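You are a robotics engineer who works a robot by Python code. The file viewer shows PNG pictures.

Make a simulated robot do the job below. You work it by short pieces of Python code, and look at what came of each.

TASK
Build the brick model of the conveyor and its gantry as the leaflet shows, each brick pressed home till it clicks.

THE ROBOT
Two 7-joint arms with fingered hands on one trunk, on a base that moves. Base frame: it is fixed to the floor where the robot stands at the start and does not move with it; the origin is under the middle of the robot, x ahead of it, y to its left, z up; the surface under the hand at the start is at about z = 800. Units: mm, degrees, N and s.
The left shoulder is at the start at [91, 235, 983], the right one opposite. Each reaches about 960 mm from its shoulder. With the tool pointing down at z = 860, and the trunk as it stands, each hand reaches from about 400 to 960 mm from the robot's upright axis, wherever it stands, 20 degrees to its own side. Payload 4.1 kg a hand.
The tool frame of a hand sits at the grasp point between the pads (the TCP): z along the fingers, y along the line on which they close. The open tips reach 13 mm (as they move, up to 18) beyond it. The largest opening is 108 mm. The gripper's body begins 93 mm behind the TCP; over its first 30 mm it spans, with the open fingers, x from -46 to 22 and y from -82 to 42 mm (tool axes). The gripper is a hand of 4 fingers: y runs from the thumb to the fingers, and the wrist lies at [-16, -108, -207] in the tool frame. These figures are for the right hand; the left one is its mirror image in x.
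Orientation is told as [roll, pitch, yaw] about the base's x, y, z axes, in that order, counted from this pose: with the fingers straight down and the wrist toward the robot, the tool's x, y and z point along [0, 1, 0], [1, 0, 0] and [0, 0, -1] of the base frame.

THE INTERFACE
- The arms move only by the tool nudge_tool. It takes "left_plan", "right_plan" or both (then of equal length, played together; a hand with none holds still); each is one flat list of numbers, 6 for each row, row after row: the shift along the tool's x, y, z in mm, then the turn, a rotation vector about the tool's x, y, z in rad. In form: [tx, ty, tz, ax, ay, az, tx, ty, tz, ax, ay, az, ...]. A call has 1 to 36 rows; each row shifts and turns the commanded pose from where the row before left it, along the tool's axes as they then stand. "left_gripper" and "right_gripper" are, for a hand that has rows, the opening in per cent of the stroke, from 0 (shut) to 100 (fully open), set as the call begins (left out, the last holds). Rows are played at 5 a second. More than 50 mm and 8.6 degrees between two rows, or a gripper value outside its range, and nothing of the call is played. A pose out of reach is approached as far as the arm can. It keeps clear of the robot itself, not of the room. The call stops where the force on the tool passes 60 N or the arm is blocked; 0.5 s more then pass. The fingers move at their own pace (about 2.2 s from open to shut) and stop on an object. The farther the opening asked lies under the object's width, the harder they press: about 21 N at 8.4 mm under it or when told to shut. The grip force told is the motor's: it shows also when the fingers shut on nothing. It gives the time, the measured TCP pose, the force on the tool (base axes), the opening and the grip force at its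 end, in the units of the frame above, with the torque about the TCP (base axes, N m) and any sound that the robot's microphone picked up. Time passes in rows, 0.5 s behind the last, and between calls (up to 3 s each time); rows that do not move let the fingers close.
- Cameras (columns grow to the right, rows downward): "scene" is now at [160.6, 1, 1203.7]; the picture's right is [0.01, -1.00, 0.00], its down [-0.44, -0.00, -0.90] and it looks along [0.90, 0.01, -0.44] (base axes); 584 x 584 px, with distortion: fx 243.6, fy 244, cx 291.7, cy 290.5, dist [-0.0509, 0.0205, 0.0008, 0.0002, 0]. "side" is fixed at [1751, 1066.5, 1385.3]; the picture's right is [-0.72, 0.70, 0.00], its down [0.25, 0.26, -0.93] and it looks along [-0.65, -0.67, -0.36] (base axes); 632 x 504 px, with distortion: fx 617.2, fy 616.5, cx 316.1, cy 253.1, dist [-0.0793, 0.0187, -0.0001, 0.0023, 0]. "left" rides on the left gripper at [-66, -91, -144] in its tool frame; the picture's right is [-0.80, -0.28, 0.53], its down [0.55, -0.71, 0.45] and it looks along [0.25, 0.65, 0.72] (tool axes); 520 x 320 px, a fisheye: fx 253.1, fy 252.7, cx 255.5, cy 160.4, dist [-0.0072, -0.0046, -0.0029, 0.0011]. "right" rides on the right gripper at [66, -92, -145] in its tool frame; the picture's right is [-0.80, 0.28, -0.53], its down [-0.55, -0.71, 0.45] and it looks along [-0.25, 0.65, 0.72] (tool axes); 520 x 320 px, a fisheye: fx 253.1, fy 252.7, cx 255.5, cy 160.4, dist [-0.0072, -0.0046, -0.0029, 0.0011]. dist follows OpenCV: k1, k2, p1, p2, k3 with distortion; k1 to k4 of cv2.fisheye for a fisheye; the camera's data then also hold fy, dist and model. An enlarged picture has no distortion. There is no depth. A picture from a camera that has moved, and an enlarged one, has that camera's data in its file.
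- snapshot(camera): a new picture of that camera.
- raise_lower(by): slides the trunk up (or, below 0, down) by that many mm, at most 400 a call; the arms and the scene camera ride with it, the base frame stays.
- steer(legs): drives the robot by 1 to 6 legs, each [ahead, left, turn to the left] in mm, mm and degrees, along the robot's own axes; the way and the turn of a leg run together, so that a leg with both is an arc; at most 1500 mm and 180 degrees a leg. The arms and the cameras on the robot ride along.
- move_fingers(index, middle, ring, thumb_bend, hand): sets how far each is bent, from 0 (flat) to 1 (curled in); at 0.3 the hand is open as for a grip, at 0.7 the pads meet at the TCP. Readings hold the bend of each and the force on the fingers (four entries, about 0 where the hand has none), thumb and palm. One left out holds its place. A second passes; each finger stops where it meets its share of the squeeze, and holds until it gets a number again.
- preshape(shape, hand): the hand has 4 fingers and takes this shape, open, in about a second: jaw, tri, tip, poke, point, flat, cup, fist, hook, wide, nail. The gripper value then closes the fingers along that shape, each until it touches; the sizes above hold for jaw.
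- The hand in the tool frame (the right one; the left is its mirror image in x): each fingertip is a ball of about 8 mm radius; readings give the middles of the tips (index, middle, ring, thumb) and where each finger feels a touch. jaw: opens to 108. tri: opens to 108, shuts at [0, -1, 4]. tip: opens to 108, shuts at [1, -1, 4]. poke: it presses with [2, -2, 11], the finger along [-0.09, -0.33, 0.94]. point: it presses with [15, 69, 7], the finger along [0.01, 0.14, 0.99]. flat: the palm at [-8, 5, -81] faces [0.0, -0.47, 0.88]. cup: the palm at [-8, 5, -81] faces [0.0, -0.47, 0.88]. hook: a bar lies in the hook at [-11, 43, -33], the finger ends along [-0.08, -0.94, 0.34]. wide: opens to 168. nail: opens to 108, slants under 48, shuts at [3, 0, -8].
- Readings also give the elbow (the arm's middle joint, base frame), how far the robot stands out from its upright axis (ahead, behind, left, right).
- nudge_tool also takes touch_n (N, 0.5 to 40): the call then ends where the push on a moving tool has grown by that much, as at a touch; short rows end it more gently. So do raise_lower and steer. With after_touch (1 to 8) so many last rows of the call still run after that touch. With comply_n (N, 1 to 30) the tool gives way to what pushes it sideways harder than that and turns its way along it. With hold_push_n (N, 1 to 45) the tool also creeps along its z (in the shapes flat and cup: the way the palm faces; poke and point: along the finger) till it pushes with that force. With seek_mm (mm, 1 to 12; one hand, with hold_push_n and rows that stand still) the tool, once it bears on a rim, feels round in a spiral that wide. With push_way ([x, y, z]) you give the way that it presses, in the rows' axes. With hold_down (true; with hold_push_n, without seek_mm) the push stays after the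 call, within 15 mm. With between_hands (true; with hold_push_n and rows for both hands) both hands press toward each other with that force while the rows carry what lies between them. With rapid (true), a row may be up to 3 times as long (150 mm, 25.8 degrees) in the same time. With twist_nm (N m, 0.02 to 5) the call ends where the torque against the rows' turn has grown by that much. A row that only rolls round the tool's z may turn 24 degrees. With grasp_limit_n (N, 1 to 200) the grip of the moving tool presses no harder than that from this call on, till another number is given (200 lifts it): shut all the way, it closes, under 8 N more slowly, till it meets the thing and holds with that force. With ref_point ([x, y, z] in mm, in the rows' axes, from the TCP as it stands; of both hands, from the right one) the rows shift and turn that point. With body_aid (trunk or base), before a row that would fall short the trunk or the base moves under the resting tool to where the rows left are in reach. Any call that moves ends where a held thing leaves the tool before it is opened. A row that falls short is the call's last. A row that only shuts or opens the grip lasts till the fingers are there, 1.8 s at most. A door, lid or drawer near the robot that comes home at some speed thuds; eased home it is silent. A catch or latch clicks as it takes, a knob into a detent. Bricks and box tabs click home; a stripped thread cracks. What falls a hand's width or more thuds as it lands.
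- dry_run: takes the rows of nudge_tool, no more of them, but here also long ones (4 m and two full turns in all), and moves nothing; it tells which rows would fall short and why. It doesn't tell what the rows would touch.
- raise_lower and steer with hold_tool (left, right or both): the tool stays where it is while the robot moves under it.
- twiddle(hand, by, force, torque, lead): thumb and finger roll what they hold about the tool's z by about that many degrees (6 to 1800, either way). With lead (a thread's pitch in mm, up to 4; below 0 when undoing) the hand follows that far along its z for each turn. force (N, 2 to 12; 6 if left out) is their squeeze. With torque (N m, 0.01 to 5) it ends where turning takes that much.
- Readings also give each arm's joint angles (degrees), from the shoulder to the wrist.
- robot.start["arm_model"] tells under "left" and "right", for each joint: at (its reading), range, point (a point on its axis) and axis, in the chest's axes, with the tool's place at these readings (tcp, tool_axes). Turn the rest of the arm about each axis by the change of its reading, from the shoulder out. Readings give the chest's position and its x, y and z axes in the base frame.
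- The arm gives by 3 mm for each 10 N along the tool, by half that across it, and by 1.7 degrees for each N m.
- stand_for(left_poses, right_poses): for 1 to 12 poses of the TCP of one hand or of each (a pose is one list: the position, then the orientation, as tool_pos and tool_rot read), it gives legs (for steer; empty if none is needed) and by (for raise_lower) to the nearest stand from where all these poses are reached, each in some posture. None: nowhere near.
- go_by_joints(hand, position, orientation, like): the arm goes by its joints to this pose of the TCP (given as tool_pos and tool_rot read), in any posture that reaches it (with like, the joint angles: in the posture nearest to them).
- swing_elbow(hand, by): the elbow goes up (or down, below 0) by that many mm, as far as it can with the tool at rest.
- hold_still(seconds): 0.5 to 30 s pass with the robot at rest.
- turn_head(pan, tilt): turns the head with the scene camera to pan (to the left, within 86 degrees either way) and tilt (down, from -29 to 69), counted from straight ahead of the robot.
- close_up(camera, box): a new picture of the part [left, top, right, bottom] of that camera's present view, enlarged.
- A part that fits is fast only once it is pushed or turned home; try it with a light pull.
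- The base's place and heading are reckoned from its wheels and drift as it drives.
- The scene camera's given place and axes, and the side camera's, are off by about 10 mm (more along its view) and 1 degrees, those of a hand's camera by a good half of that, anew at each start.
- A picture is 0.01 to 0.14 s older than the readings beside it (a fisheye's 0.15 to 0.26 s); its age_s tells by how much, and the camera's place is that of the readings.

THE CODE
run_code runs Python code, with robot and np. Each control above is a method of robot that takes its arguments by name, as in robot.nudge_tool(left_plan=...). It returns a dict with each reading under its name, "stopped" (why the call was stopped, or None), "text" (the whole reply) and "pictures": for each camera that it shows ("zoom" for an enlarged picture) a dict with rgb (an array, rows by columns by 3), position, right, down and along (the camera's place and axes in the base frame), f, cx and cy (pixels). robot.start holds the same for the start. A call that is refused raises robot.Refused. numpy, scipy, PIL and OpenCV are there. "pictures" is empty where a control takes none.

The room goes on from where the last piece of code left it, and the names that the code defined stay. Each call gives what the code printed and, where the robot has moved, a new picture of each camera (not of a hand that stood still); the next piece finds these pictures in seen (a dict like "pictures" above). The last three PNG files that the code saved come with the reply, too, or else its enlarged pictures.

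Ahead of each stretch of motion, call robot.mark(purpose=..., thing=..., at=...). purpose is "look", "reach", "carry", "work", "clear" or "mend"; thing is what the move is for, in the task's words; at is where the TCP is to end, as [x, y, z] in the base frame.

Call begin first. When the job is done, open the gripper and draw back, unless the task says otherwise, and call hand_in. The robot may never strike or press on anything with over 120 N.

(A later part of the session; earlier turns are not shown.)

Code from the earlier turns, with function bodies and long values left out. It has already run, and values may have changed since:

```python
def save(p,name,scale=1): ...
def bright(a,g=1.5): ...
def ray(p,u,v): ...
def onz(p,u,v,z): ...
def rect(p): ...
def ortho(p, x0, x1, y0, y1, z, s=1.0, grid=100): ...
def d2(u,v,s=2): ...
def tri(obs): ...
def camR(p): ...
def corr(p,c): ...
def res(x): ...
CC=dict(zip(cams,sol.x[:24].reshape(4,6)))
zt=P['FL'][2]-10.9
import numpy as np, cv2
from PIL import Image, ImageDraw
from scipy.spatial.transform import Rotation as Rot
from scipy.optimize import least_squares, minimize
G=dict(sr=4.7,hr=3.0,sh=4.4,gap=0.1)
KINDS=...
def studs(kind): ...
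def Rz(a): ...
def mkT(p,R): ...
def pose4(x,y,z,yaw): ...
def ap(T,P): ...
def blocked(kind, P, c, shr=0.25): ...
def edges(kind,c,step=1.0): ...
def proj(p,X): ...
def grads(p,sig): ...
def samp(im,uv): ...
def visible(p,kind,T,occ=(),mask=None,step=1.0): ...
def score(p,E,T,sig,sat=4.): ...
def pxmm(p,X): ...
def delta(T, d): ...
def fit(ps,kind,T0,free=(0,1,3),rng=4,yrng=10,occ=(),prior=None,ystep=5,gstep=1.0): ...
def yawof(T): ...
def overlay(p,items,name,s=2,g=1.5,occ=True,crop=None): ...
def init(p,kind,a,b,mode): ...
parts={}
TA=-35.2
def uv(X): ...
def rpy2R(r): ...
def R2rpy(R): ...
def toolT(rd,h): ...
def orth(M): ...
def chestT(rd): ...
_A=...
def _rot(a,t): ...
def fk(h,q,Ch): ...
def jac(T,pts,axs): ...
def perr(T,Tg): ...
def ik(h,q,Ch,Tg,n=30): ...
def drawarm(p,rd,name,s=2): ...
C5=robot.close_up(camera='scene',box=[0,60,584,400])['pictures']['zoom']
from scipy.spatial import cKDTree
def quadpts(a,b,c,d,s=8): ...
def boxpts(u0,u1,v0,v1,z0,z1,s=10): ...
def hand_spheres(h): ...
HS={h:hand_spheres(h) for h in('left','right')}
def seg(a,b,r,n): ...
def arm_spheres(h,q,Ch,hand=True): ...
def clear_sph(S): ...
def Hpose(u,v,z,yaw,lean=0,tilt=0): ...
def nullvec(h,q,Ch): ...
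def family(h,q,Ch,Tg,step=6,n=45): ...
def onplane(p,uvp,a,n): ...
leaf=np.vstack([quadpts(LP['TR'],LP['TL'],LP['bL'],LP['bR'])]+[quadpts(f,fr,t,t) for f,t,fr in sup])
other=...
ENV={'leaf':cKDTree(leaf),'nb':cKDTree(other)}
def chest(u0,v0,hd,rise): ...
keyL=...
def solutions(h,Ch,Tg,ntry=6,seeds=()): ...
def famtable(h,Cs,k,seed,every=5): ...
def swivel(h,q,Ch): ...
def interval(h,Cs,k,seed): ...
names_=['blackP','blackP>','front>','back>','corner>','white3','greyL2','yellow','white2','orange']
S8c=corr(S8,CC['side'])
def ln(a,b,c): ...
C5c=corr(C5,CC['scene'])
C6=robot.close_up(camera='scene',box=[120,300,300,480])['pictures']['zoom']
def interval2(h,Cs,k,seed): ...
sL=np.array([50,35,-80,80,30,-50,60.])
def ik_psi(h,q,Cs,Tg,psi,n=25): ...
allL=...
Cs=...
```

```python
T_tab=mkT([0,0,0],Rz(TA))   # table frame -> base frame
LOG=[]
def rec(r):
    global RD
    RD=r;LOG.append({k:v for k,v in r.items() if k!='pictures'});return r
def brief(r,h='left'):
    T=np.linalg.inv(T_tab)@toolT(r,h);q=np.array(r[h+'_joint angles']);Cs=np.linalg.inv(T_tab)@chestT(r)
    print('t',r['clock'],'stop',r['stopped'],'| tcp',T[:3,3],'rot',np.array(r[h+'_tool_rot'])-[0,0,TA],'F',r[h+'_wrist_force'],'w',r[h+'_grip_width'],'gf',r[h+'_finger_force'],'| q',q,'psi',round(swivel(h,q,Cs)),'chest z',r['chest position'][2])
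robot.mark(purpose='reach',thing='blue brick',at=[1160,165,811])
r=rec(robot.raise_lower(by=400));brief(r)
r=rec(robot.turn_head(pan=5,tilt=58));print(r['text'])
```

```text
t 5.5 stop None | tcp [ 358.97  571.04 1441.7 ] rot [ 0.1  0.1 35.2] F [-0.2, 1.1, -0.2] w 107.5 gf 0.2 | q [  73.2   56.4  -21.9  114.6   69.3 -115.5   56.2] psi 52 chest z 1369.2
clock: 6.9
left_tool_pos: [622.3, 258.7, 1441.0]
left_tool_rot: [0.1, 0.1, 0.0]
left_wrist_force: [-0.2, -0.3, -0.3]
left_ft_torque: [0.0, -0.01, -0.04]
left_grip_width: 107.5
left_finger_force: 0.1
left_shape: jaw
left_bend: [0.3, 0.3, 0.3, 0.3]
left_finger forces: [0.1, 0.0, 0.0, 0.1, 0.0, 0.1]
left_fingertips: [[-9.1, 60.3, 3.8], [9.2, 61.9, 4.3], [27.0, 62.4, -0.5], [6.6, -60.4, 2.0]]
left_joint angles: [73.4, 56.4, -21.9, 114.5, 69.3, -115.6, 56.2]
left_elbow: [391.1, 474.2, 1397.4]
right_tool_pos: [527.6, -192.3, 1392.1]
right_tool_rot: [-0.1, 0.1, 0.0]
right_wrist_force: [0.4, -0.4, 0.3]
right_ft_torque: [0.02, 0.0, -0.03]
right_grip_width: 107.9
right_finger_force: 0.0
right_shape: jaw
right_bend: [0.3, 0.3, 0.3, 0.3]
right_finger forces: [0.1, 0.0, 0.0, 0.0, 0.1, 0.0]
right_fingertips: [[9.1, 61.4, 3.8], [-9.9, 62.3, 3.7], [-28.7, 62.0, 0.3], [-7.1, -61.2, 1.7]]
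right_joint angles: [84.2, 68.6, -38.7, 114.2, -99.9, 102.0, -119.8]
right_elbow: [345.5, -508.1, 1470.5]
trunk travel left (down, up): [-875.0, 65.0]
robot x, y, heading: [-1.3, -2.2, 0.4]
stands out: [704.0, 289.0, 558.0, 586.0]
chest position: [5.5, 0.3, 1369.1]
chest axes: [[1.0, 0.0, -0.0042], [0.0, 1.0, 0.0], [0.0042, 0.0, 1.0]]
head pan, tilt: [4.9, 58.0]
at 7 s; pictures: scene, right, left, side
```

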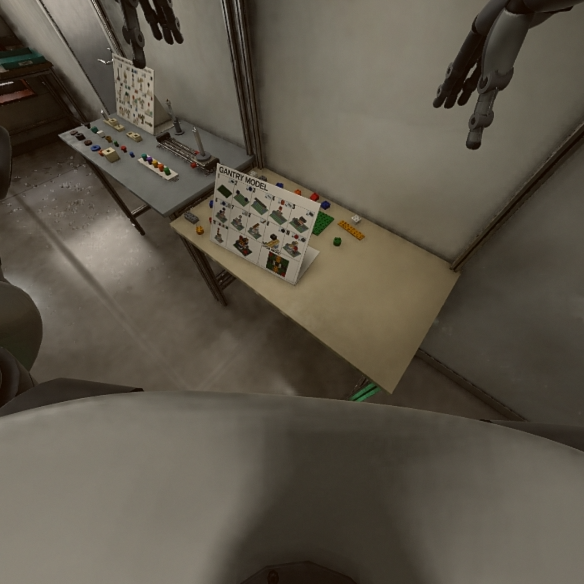

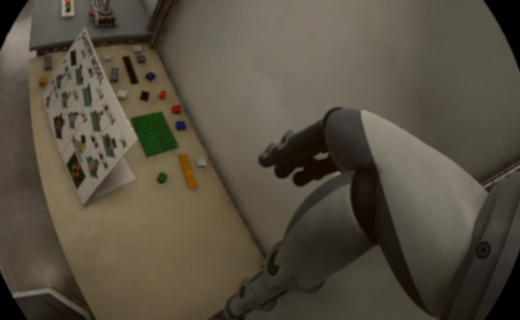

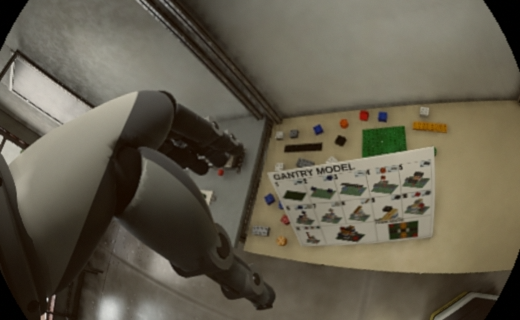

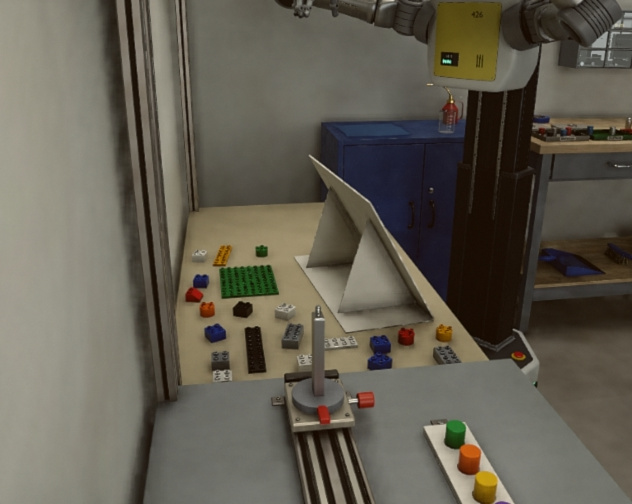

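```python
def cu(cam,box):
    p=robot.close_up(camera=cam,box=[int(b) for b in box])['pictures']['zoom'];p['cam']=cam;return p
LA=cu('left',[345,95,455,165]);LB=cu('left',[245,110,365,250]);RA=cu('right',[80,40,215,195])
its=list(parts.values())
overlay(corr(LA,CC['left']),its,'a.png');overlay(corr(LB,CC['left']),its,'b.png');overlay(corr(RA,CC['right']),its,'c.png')
for p in(LA,LB,RA): print(p['rgb'].shape,p['f'],p['position'])
```

```text
(520, 520, 3) 762.0 [ 531.   195.6 1586.9]
(520, 520, 3) 845.9 [ 531.   195.6 1586.9]
(520, 520, 3) 642.9 [ 435.7 -127.6 1537.7]
at 7 s; pictures: a.png, b.png, c.png
```

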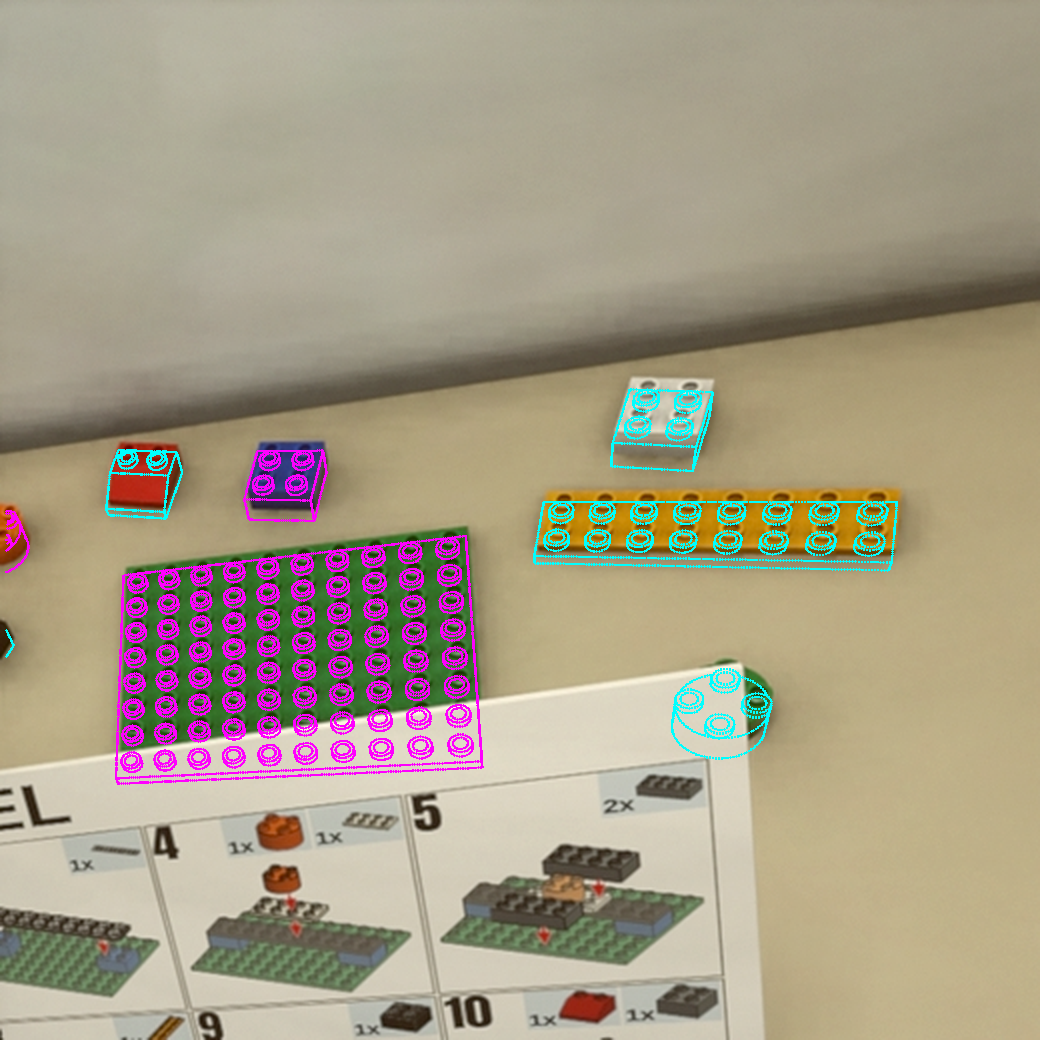

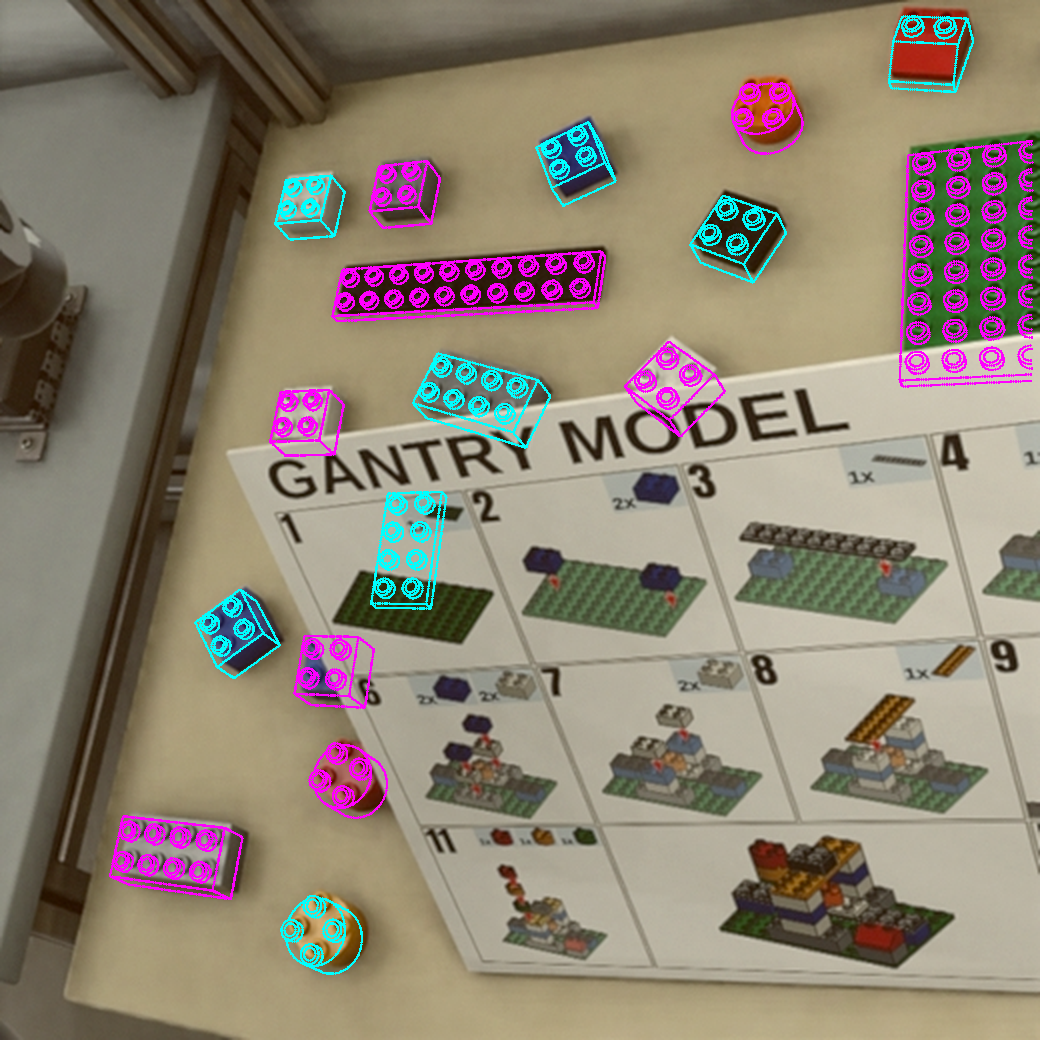

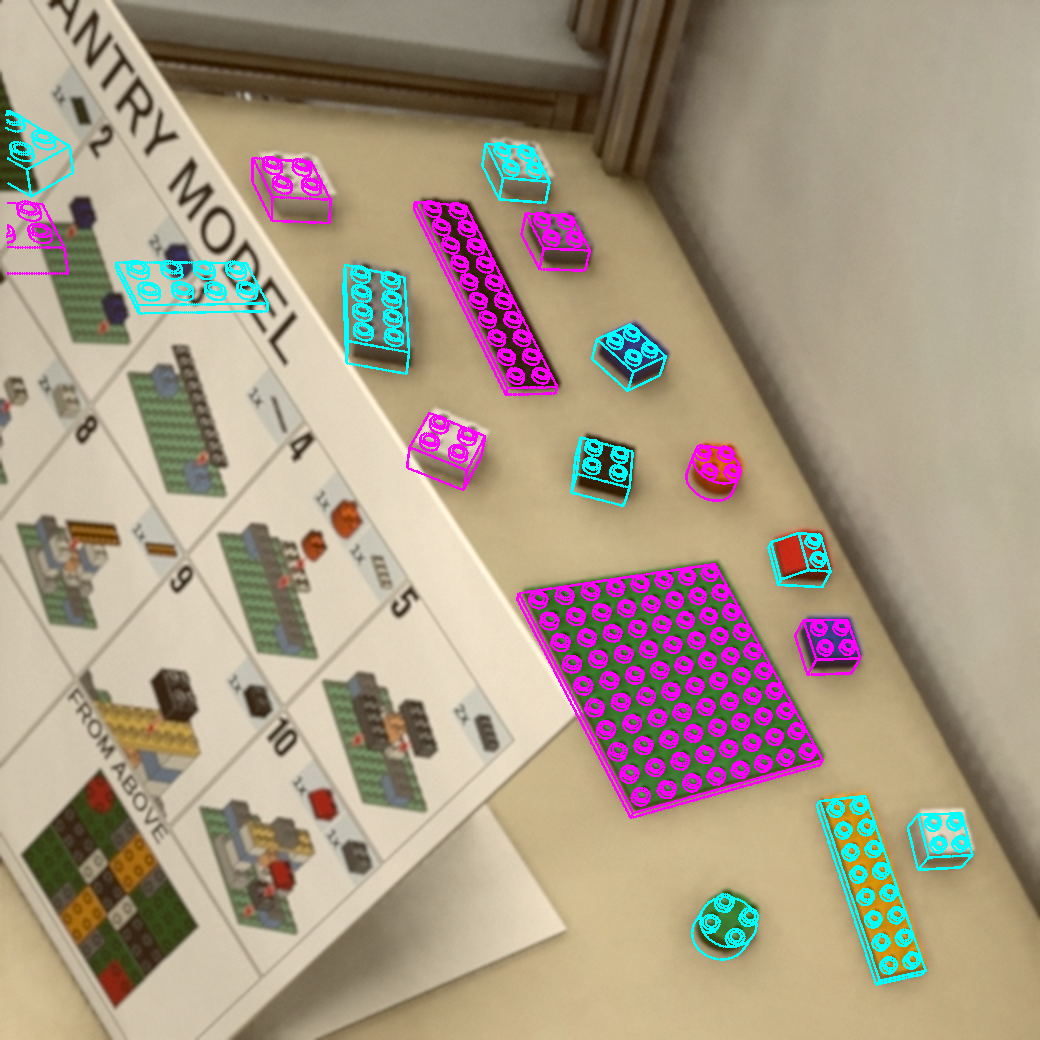

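```python
Ti=np.linalg.inv(T_tab)
stand=(215,545,-10,400);Cs=chest(*stand)
qh,e=ik_psi('left',sL,Cs,Hpose(770,790,1130,-60),108);print(qh,e)
Cn=Ti@chestT(RD);q0=np.array(RD['left_joint angles'])
for s in np.linspace(0,1,6):
    q=q0+(qh-q0)*s;print(fk('left',q,Cn)[0][:3,3],{a:round(b) for a,b in clear_sph(arm_spheres('left',q,Cn)).items()})
x0,y0,h0=RD['robot x, y, heading'];tg=T_tab@np.array([215,545,0,1]);th=TA-10-h0
ch=Rz(-h0)@np.array([tg[0]-x0,tg[1]-y0,0]);leg=Rz(-th/2)@ch*(np.radians(th)/2)/np.sin(np.radians(th)/2);print(leg,th)
for s in np.linspace(.001,1,8):
    a=np.radians(th*s);d=Rz(h0)@Rz(th*s/2)@leg*s*np.sin(a/2)/(a/2);c=Ti@mkT([x0+d[0],y0+d[1],1369],Rz(h0+th*s))
    print(c[:2,3],[{a:round(b) for a,b in clear_sph(arm_spheres(h,q,c)).items()} for h,q in(('left',qh),('right',RD['right_joint angles']))])
# way down to the first brick
for k in [(810,800,1000,-62),(853,803,880,-65),(853,803,811,-65)]:
    q,e=ik_psi('left',qh,Cs,Hpose(*k),108);print(q,e,clear_sph(arm_spheres('left',q,Cs)))
```

```text
[ 57.88  97.13 -71.53 132.08  89.12 -33.66  -1.06] 0.0002919687103921392
[ 354.89  568.68 1445.  ] {'leaf': 418, 'nb': 635, 'wall': 547}
[ 359.47  574.03 1385.49] {'leaf': 362, 'nb': 622, 'wall': 537}
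[ 347.45  578.01 1315.78] {'leaf': 312, 'nb': 619, 'wall': 547}
[ 317.96  578.75 1244.36] {'leaf': 283, 'nb': 570, 'wall': 576}
[ 273.92  575.35 1179.9 ] {'leaf': 282, 'nb': 537, 'wall': 617}
[ 220.73  569.28 1128.99] {'leaf': 303, 'nb': 523, 'wall': 671}
[339.66 499.43   0.  ] -45.6
[ 0.19 -1.94] [{'leaf': 310, 'nb': 528, 'wall': 679}, {'leaf': 398, 'nb': 289, 'wall': 314}]
[ 3.08 84.16] [{'leaf': 246, 'nb': 474, 'wall': 611}, {'leaf': 383, 'nb': 300, 'wall': 338}]
[ 15.7  169.38] [{'leaf': 177, 'nb': 436, 'wall': 538}, {'leaf': 371, 'nb': 310, 'wall': 322}]
[ 37.9  252.62] [{'leaf': 106, 'nb': 401, 'wall': 460}, {'leaf': 362, 'nb': 319, 'wall': 303}]
[ 69.4  332.81] [{'leaf': 53, 'nb': 376, 'wall': 379}, {'leaf': 357, 'nb': 325, 'wall': 282}]
[109.78 408.91] [{'leaf': 56, 'nb': 328, 'wall': 295}, {'leaf': 355, 'nb': 316, 'wall': 260}]
[158.52 479.95] [{'leaf': 114, 'nb': 238, 'wall': 210}, {'leaf': 352, 'nb': 306, 'wall': 235}]
[215. 545.] [{'leaf': 197, 'nb': 144, 'wall': 124}, {'leaf': 350, 'nb': 296, 'wall': 207}]
[ 45.6   83.57 -71.7  116.95  83.39 -28.06 -10.48] 0.001063555598646053 {'leaf': 149.34582874914653, 'nb': 100.21901472366656, 'wall': 85.15076835877653}
[ 42.1   68.34 -72.26  94.87  95.53 -27.   -33.74] 0.00026651534482905007 {'leaf': 176.20598355347244, 'nb': 59.58847527072621, 'wall': 43.55783050163939}
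[ 38.81  60.9  -71.95  84.35 100.02 -25.43 -43.63] 0.001647747262373403 {'leaf': 158.1737498223767, 'nb': 60.502926925228465, 'wall': 43.55854788338479}
at 7 s; pictures: none, as the robot has not moved
```

```python
Tg=fk('left',qh,chestT(RD))[0];Tg[:3,3]+=[0,0,10]
r=rec(robot.go_by_joints(hand='left',position=[float(x) for x in Tg[:3,3]],orientation=[float(x) for x in R2rpy(Tg[:3,:3])],like=[float(x) for x in qh]));brief(r)
if r['stopped'] is None and r['left_tool_pos'][2]>1115:
    r=rec(robot.steer(legs=[[float(leg[0]),float(leg[1]),th]]));brief(r);print(r['robot x, y, heading'],(Ti@chestT(r))[:3,3])
```

```text
t 9.7 stop None | tcp [ 220.38  570.44 1139.6 ] rot [  0.    0.4 -14.8] F [0.1, 0.3, -0.6] w 107.5 gf 0.1 | q [ 54.9  97.8 -66.1 132.8  90.4 -35.8  -1. ] psi 107 chest z 1369.9
t 13.6 stop None | tcp [ 780.14  799.25 1137.9 ] rot [ -0.2   0.4 -59.8] F [0.6, 0.6, -0.5] w 107.5 gf 0.1 | q [ 54.9  97.8 -66.1 132.9  90.2 -35.8  -0.8] psi 107 chest z 1370.8
[499.8, 324.3, -45.0] [ 226.59  553.65 1370.8 ]
at 14 s; pictures: scene, right, left, side
```

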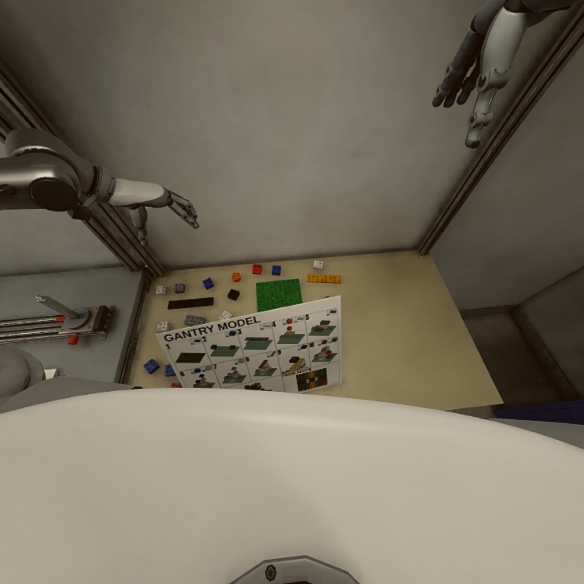

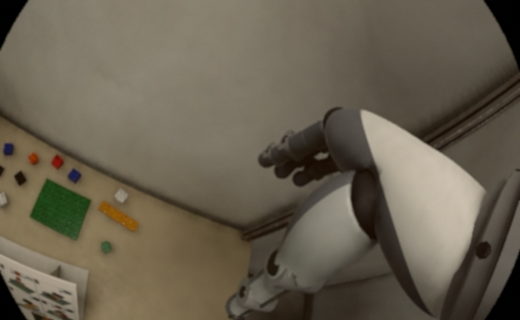

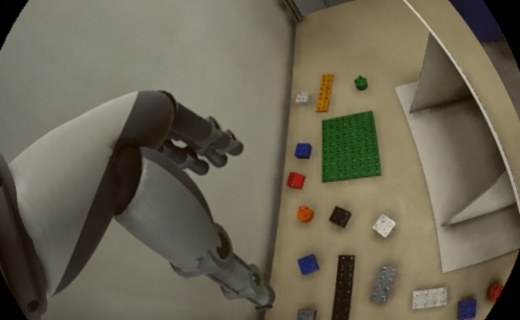

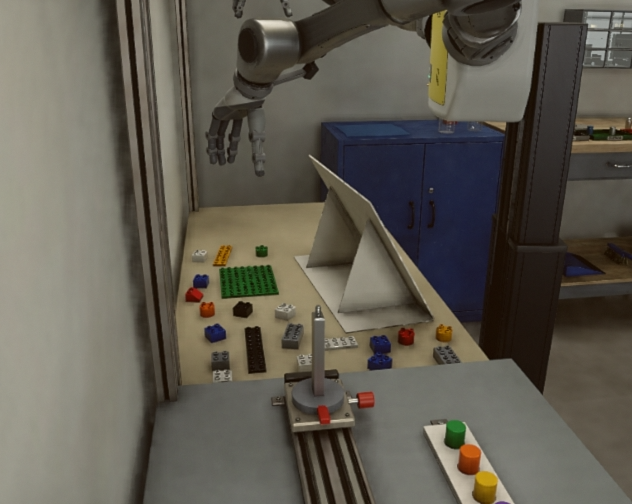

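```python
r=rec(robot.preshape(shape='tri',hand='left'));print(r['left_fingertips'],r['left_bend'],r['left_grip_width'],r['left_tool_pos'],r['left_tool_rot'])
L2=cu('left',[285,65,400,195]);L3=cu('left',[285,185,460,320])
SH=cu('side',[190,60,330,180])
overlay(corr(L2,CC['left']),its,'a.png');overlay(corr(L3,CC['left']),its,'b.png')
p=corr(SH,CC['side']);im=overlay(p,[],None);d=ImageDraw.Draw(im);Tt=toolT(r,'left')
for X in r['left_fingertips']:
    X=ap(Tt,X);q=proj(p,X)[0]*2;rr=8*pxmm(p,X)*2;d.ellipse([*(q-rr),*(q+rr)],outline='red')
for s_ in HS['left']:
    X=ap(Tt,s_[:3]);q=proj(p,X)[0]*2;rr=s_[3]*pxmm(p,X)*2;d.ellipse([*(q-rr),*(q+rr)],outline='cyan')
im.save('c.png');print(L2['f'],L3['f'])
```

```text
[[-9.4, 60.8, 3.6], [9.2, 61.9, 4.3], [27.7, -7.4, -56.0], [6.6, -60.4, 2.0]] [0.3, 0.3, 0.93, 0.31] 105.4 [1097.7, 202.7, 1138.5] [-0.1, 0.4, -95.0]
854.6 422.9
at 15 s; pictures: scene, side, a.png, b.png, c.png
```

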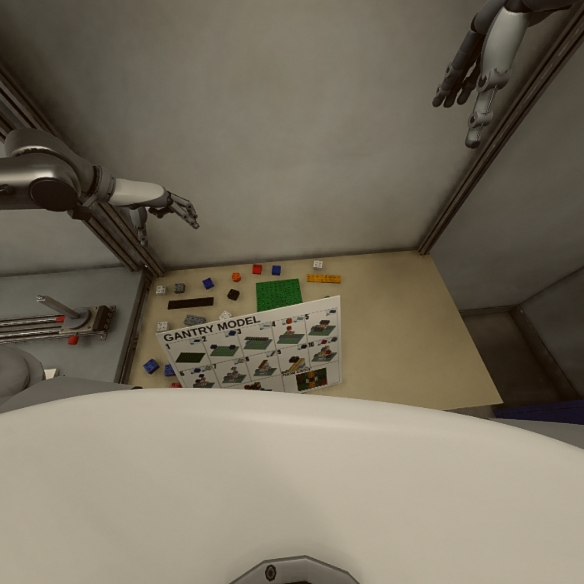

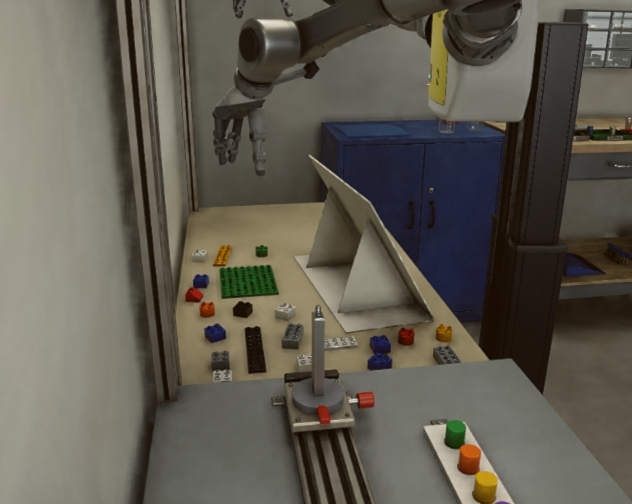

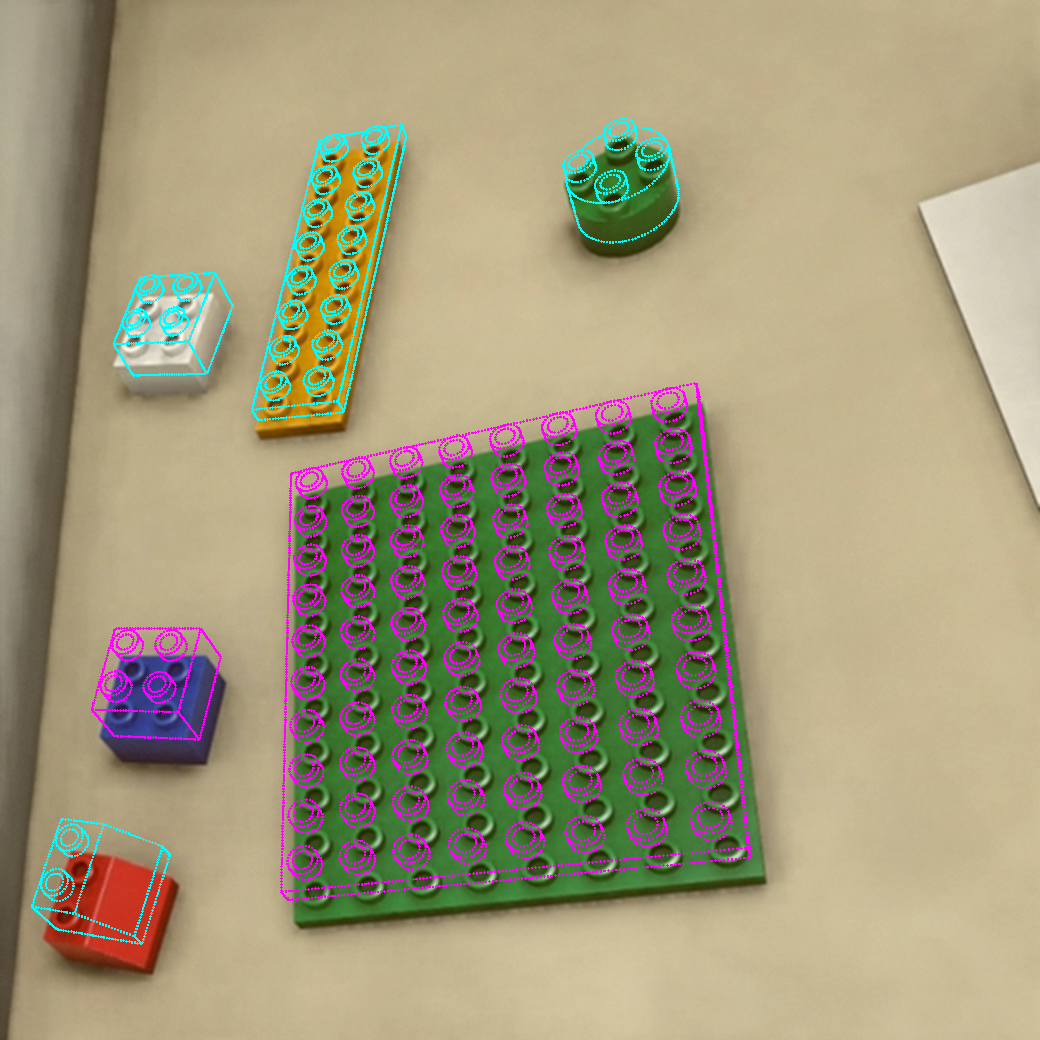

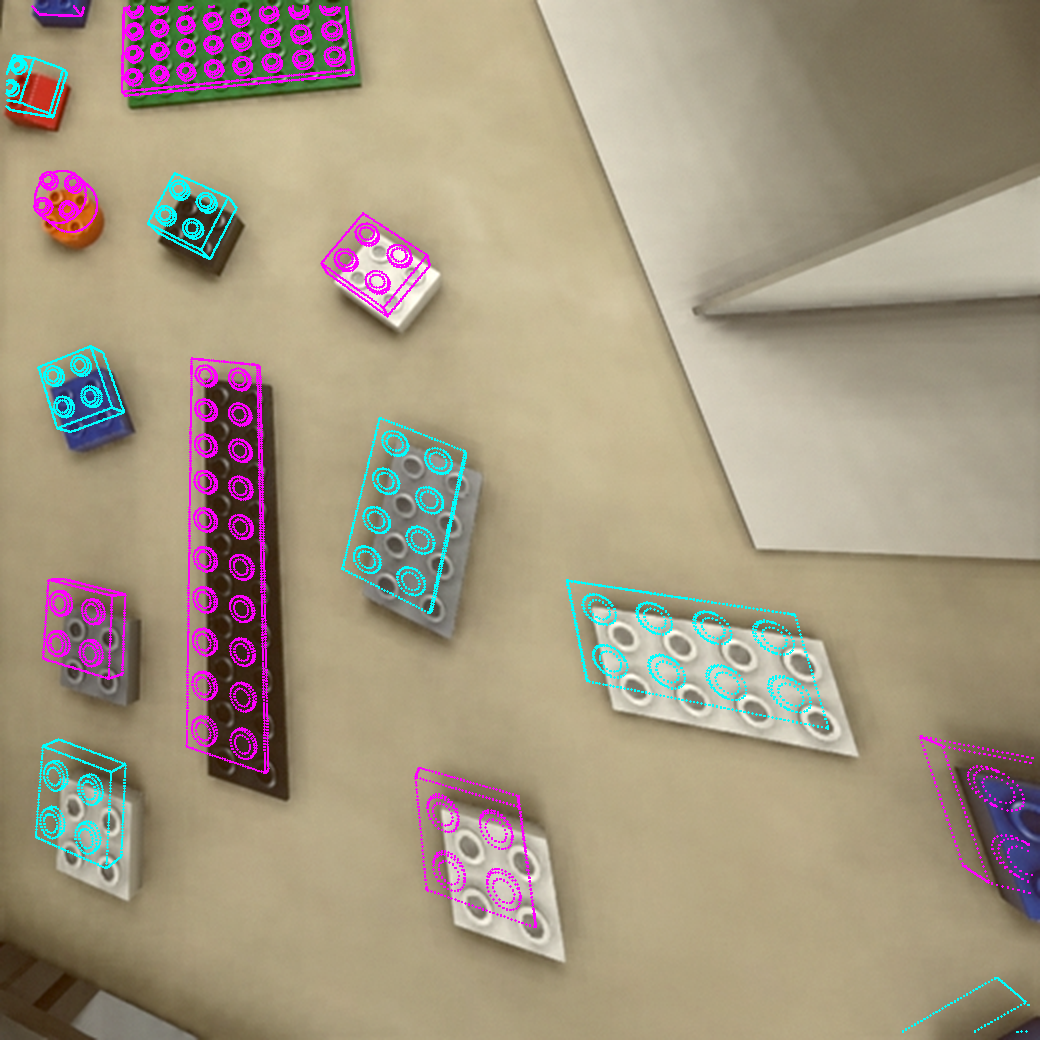

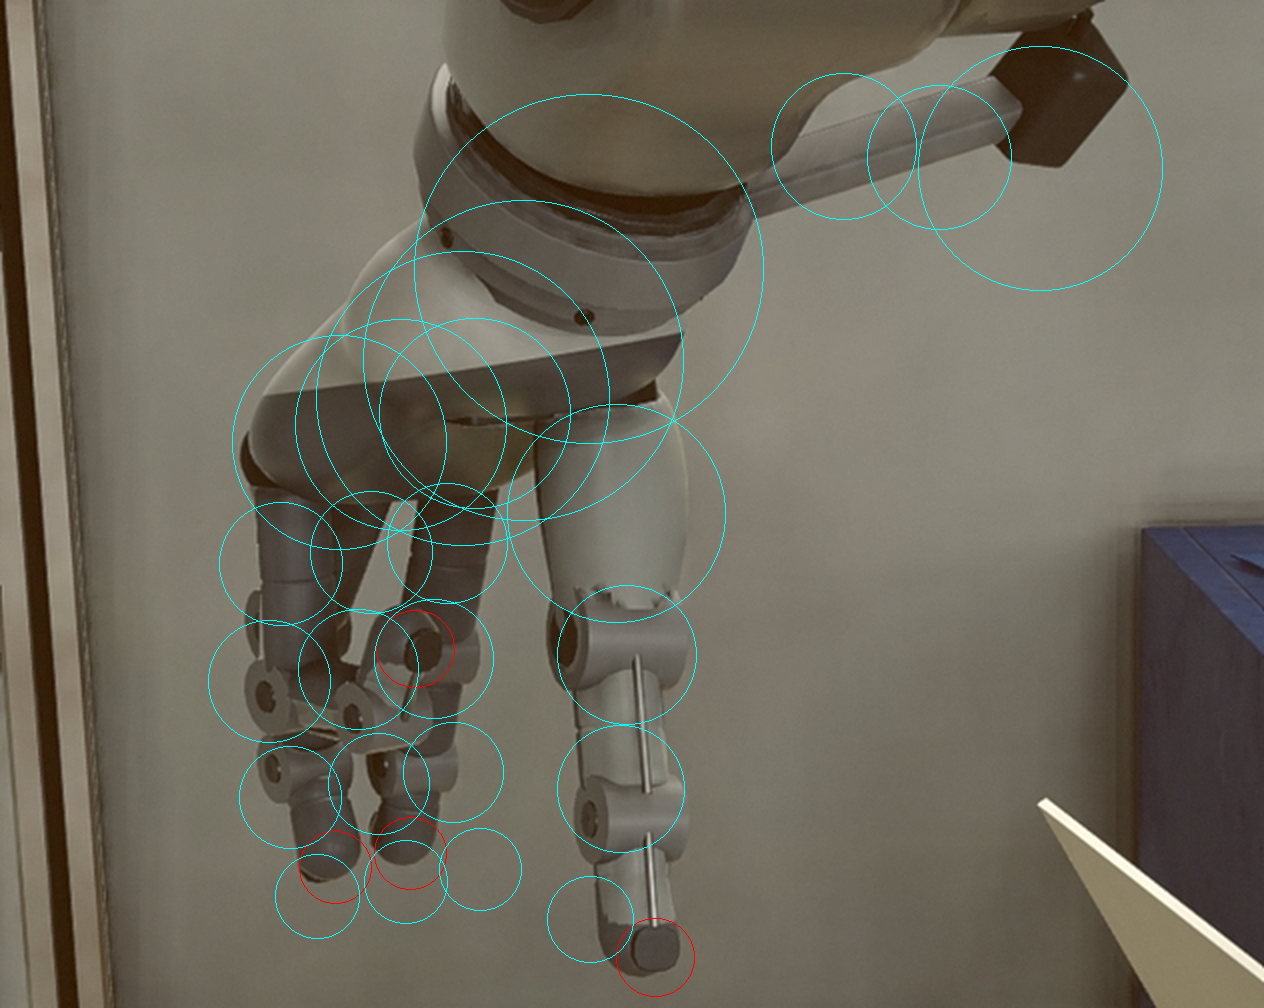

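```python
lib4=r'''
G.update(hb=19.2,hp=6.4)
GK=['sr','hr','sh','gap','hb','hp']
def setG(**kw):
    G.update(kw)
    for k,(nx,ny,h,t) in list(KINDS.items()): KINDS[k]=(nx,ny,G['hp'] if k[0]=='p' or k=='base' else G['hb'],t)
def geoB(kind,P):
    nx,ny,h,t=KINDS[kind];S=studs(kind);B=np.zeros((len(P),6,3))
    D=P[:,None,:2]-S[None];dist=np.linalg.norm(D,axis=2);j=dist.argmin(1);i=np.arange(len(P));dd=dist[i,j];rad=D[i,j]/np.maximum(dd,1e-6)[:,None]
    on=(P[:,2]>h-1e-6)&(abs(dd-G['sr'])<1e-3);inn=(P[:,2]>h)&(abs(dd-G['hr'])<1e-3);body=~(on|inn)
    B[on,0,:2]=rad[on];B[inn,1,:2]=rad[inn];B[:,2,2]=np.clip((P[:,2]-h)/G['sh'],0,1)
    if t=='round': B[body,3,:2]=-P[body,:2]/16
    else:
        B[:,3,0]=-np.sign(P[:,0])*(abs(abs(P[:,0])-(nx*8-G['gap']))<1e-3)*body;B[:,3,1]=-np.sign(P[:,1])*(abs(abs(P[:,1])-(ny*8-G['gap']))<1e-3)*body
    B[:,5 if h<10 else 4,2]=np.clip(P[:,2]/h,0,1)
    return B
def camR(p): return orth(np.stack([p['right'],p['down'],p['along']],1))
def corr(p,c):
    R=camR(p);R2=R@Rot.from_rotvec(c[3:6]).as_matrix();grads(p,1.0)
    q=dict(p);q['position']=np.array(p['position'])+R@c[:3];q['right'],q['down'],q['along']=R2.T;return q
def toW(p,M):
    q=dict(p);q['position']=ap(M,p['position'])
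    for k in('right','down','along'): q[k]=M[:3,:3]@np.array(p[k])
    return q
def match(p,E,T,win_mm,sig=1.0,minmag=1.2):
    P,Tn,W=E
    if len(P)<5: return None
    Pw=ap(T,P);uv=proj(p,Pw);t=proj(p,Pw+Tn@T[:3,:3].T*.3)-uv;t/=np.linalg.norm(t,axis=1,keepdims=True)+1e-9;n=np.c_[t[:,1],-t[:,0]]
    w=max(1.5,win_mm*pxmm(p,T[:3,3]));s=np.arange(-w,w+.01,.5);Q=(uv[:,None]+n[:,None]*s[None,:,None]).reshape(-1,2)
    gx,gy=grads(p,sig);gx=samp(gx,Q).reshape(len(P),len(s),3);gy=samp(gy,Q).reshape(len(P),len(s),3)
    gn=np.linalg.norm(gx*n[:,None,:1]+gy*n[:,None,1:],axis=2);gt=np.linalg.norm(gx*t[:,None,:1]+gy*t[:,None,1:],axis=2)
    pk=np.zeros_like(gn,bool);pk[:,1:-1]=(gn[:,1:-1]>=gn[:,:-2])&(gn[:,1:-1]>gn[:,2:]);pk&=(gt<.5*gn)&(gn>minmag)
    sc=np.where(pk,gn/(gn+3)*np.exp(-.5*(s/(w*.7))**2),0);j=sc.argmax(1);i=np.arange(len(P));ok=sc[i,j]>0;j=np.clip(j,1,len(s)-2)
    a,b,c=gn[i,j-1],gn[i,j],gn[i,j+1];off=s[j]+.5*np.clip(.5*(a-c)/np.minimum(a-2*b+c,-1e-6),-.5,.5)
    R=camR(p);Xc=(Pw-p['position'])@R;z=Xc[:,2]
    g=np.c_[n[:,0]/z,n[:,1]/z,-(n[:,0]*Xc[:,0]+n[:,1]*Xc[:,1])/z**2]*p['f']
    return dict(P=P[ok],Pw=Pw[ok],Xc=Xc[ok],g=g[ok],gw=g[ok]@R.T,off=off[ok],w=(W*b/(b+3))[ok],frac=ok.mean(),k=pxmm(p,T[:3,3]))
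def leafmask(p):
    m=np.zeros(p['rgb'].shape[:2],np.uint8)
    X=ENV['leaf'].data;z=(X-p['position'])@p['along'];X=X[z>30]
    for (u,v),zz in zip(proj(p,X),z[z>30]):
        if -50<u<700 and -50<v<700: cv2.circle(m,(int(u),int(v)),int(9*p['f']/zz)+1,1,-1)
    return m>0
'''
open('lib4.py','w').write(lib4);exec(lib4)
PW={n:[k,Ti@T] for n,(k,T) in parts.items()}
p2=toW(corr(L2,CC['left']),Ti);p3=toW(corr(L3,CC['left']),Ti)
sh=[]
for p,ns in((p2,['blue1','white1','slope','green']),(p3,['orange','black','white2','blue2','grey','white3','white4','greyL1'])):
    for n in ns:
        k,T=PW[n];Tn,s=fit(p,k,delta(T,[-6,9,0,0]),rng=6,yrng=0);print(n,Tn[:2,3]-T[:2,3],round(yawof(Tn)-yawof(T),1),round(s,2));sh.append((T[:2,3],Tn[:2,3]))
A=np.array([s[0] for s in sh]);B=np.array([s[1] for s in sh])
f=lambda x:(ap(pose4(x[0],x[1],0,x[2]),np.c_[A,0*A[:,0]])[:,:2]-B).ravel()
x=least_squares(f,[0,0,0],loss='soft_l1').x;print(x,f(x));M_reg=pose4(x[0],x[1],0,x[2])
```

```text
blue1 [-3.13 10.94] 0.6 0.47
white1 [-0.6  10.55] 0.6 0.42
slope [-4.42 11.36] 0.6 0.51
green [-0.09  7.75] 1.4 0.52
orange [-5.52  9.8 ] 1.9 0.44
black [-4.95  9.3 ] -0.1 0.39
white2 [-4.79  8.07] 0.0 0.44
blue2 [-6.96  9.32] 0.4 0.41
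grey [-8.48  8.34] 0.3 0.42
white3 [-9.44  7.63] -358.8 0.44
white4 [-7.2   6.85] 0.9 0.53
greyL1 [-5.92  7.75] 0.9 0.41
[ 5.16 -2.57  0.83] [ 0.29 -0.79  0.06 -0.28  0.53 -1.02 -0.28  0.22  0.5   0.1  -0.18 -0.47 -0.67 -0.49  0.45  0.33  0.46  1.16  0.49  1.83 -1.29  0.47 -1.05 -0.23]
at 15 s; pictures: none, as the robot has not moved
```

```python
for n in PW: PW[n][1]=M_reg@PW[n][1]
leaf=ap(M_reg,leaf);other=ap(M_reg,other);ENV={'leaf':cKDTree(leaf),'nb':cKDTree(other)};WALL=952
lib5=r'''
from scipy.spatial.transform import Slerp
def cur(h='left'): return Ti@toolT(RD,h)
def curC(): return Ti@chestT(RD)
def dense(Ts,blend):
    P=[T[:3,3] for T in Ts];n=len(P);Rv=[Rot.from_matrix(T[:3,:3]) for T in Ts]
    if np.isscalar(blend): blend=[blend]*n
    else: blend=[0]+list(blend)+[0]
    L=[max(np.linalg.norm(P[i+1]-P[i]),1e-6) for i in range(n-1)]
    lin=lambda s:(lambda i:P[i]+(P[i+1]-P[i])*(s-i))(min(int(s),n-2))
    pts=[];ss=[];s0=0
    for i in range(1,n):
        if i<n-1:
            a=min(blend[i]/L[i-1],.5 if i>1 else .8);b=min(blend[i]/L[i],.5 if i<n-2 else .8)
        else: a=0
        for s in np.linspace(s0,i-a,40,endpoint=(i==n-1)): pts.append(lin(s));ss.append(s)
        if i<n-1:
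            for t in np.linspace(0,1,30,endpoint=False):
                pts.append((1-t)**2*lin(i-a)+2*t*(1-t)*P[i]+t*t*lin(i+b));ss.append((1-t)**2*(i-a)+2*t*(1-t)*i+t*t*(i+b))
            s0=i+b
    return np.array(pts),np.array(ss),Slerp(np.arange(n),Rot.concatenate(Rv))
def traj(Ts,blend=40,v=42,w=7.5,acc=14,vend=3,v0=4):
    pts,ss,sl=dense(Ts,blend);R=sl(np.clip(ss,0,len(Ts)-1))
    d=np.maximum(np.linalg.norm(np.diff(pts,axis=0),axis=1),np.degrees((R[1:]*R[:-1].inv()).magnitude())*v/w)+1e-9
    s=np.r_[0,np.cumsum(d)];S=s[-1];g=np.linspace(0,S,600)
    sp=np.minimum(v,np.minimum(np.sqrt(v0**2+2*acc*g),np.sqrt(vend**2+2*acc*.7*(S-g))))
    t=np.r_[0,np.cumsum(np.diff(g)*2/(sp[1:]+sp[:-1]))];N=max(1,int(np.ceil(t[-1])))
    sk=np.interp(np.arange(1,N+1)*t[-1]/N,t,g)
    pk=np.c_[[np.interp(sk,s,pts[:,i]) for i in range(3)]].T;Rk=sl(np.clip(np.interp(sk,s,ss),0,len(Ts)-1)).as_matrix()
    return [mkT(p,r) for p,r in zip(pk,Rk)]
def rows(T0,Tk):
    out=[];T=T0
    for Q in Tk:
        D=np.linalg.inv(T)@Q;out+=list(D[:3,3])+list(Rot.from_matrix(D[:3,:3]).as_rotvec());T=Q
    return [round(float(x),5) for x in out]
def simulate(Tk,h='left',q=None,show=True,T0=None):
    Cs=curC();qr=np.array(RD[h+'_joint angles']);off=cur(h)[:3,3]-fk(h,qr,Cs)[0][:3,3];Cs=Cs.copy();Cs[:3,3]+=off
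    q=qr if q is None else q;worst={};Q=[];em=0;Tp=fk(h,q,Cs)[0]
    for i,T in enumerate(Tk):
        q,e=track(h,q,Cs,T);em=max(em,e);Q.append(q)
        for k,c in clear_sph(arm_spheres(h,q,Cs)).items():
            if c<worst.get(k,(1e9,))[0]: worst[k]=(round(c),i)
    if show: print('sim n',len(Tk),'err',round(em,1),'worst',worst,'q',q.round(),'psi',[round(swivel(h,x,Cs)) for x in Q[::max(1,len(Q)//5)]+[q]],'maxdq',np.abs(np.diff(np.array([Q[0]]+Q),axis=0)).max().round())
    return Q,worst
def track(h,q,Cs,T): return ik(h,q,Cs,T,15)
MOVES=[]
def play(Tk,grip=None,h='left',extra=(),**kw):
    R=rows(cur(h),Tk)+list(extra);a={h+'_plan':R};q0=RD[h+'_joint angles'];T0=cur(h);C0=curC()
    if grip is not None: a[h+'_gripper']=float(grip)
    r=rec(robot.nudge_tool(**a,**kw));MOVES.append((h,q0,T0,C0,Tk,r[h+'_joint angles'],curC(),r['stopped']));brief(r,h)
    ex=[l for l in r['text'].split('\n') if not any(l.startswith(k) for k in('clock','left_','right_','trunk travel','robot x','stands out','chest ','head pan'))]
    if ex: print('   >',' | '.join(ex))
    return r
def mark(purpose,thing,T):
    X=T[:3,3] if np.ndim(T)==2 else T
    robot.mark(purpose=purpose,thing=thing,at=[round(float(x),1) for x in ap(T_tab,X)])
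def up(T,dz):
    Q=T.copy();Q[2,3]+=dz;return Q
def near(a,ref,per=90): return ref+(a-ref+per/2)%per-per/2
def pct(w): return w/108*100
'''
open('lib5.py','w').write(lib5);exec(lib5)
k,T=PW['blue2'];yw=near(yawof(T),-60);Tg=Hpose(T[0,3],T[1,3],zt+17.5,yw);print(Tg[:3,3],yw)
Tk=traj([cur(),up(Tg,55)]);Q,_=simulate(Tk)
print(robot.dry_run(left_plan=rows(cur(),Tk))['text'])
mark('reach','blue brick',Tg);r=play(Tk,grip=pct(50));print(r['left_fingertips'])
```

```text
[846.26 812.61 819.11] -64.33415273376909
sim n 10 err 0.0 worst {'leaf': (156, 5), 'nb': (59, 9), 'wall': (44, 9)} q [ 42.  71. -76.  99.  91. -23. -29.] psi [107, 108, 109, 110, 111, 111] maxdq 5.0
every row is in reach
left fingertips at the last pose, as now bent (base frame): [[1140.0, 118.0, 871.0], [1160.0, 113.0, 871.0], [1189.0, 179.0, 931.0], [1177.0, 235.0, 872.0]]
t 17.0 stop None | tcp [845.59 812.98 875.6 ] rot [ -0.2   0.  -64. ] F [0.3, -0.3, -0.8] w 50.9 gf 0.0 | q [ 41.7  70.5 -75.6  99.1  90.3 -22.7 -27.8] psi 111 chest z 1371.0
   > left joints allow a turn about the tool's z of: [170.0, 0.0]
[[-8.5, 32.3, 4.6], [9.7, 32.6, 4.6], [26.4, -8.0, -60.0], [3.3, -32.6, 2.8]]
at 17 s; pictures: scene, left, side
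```

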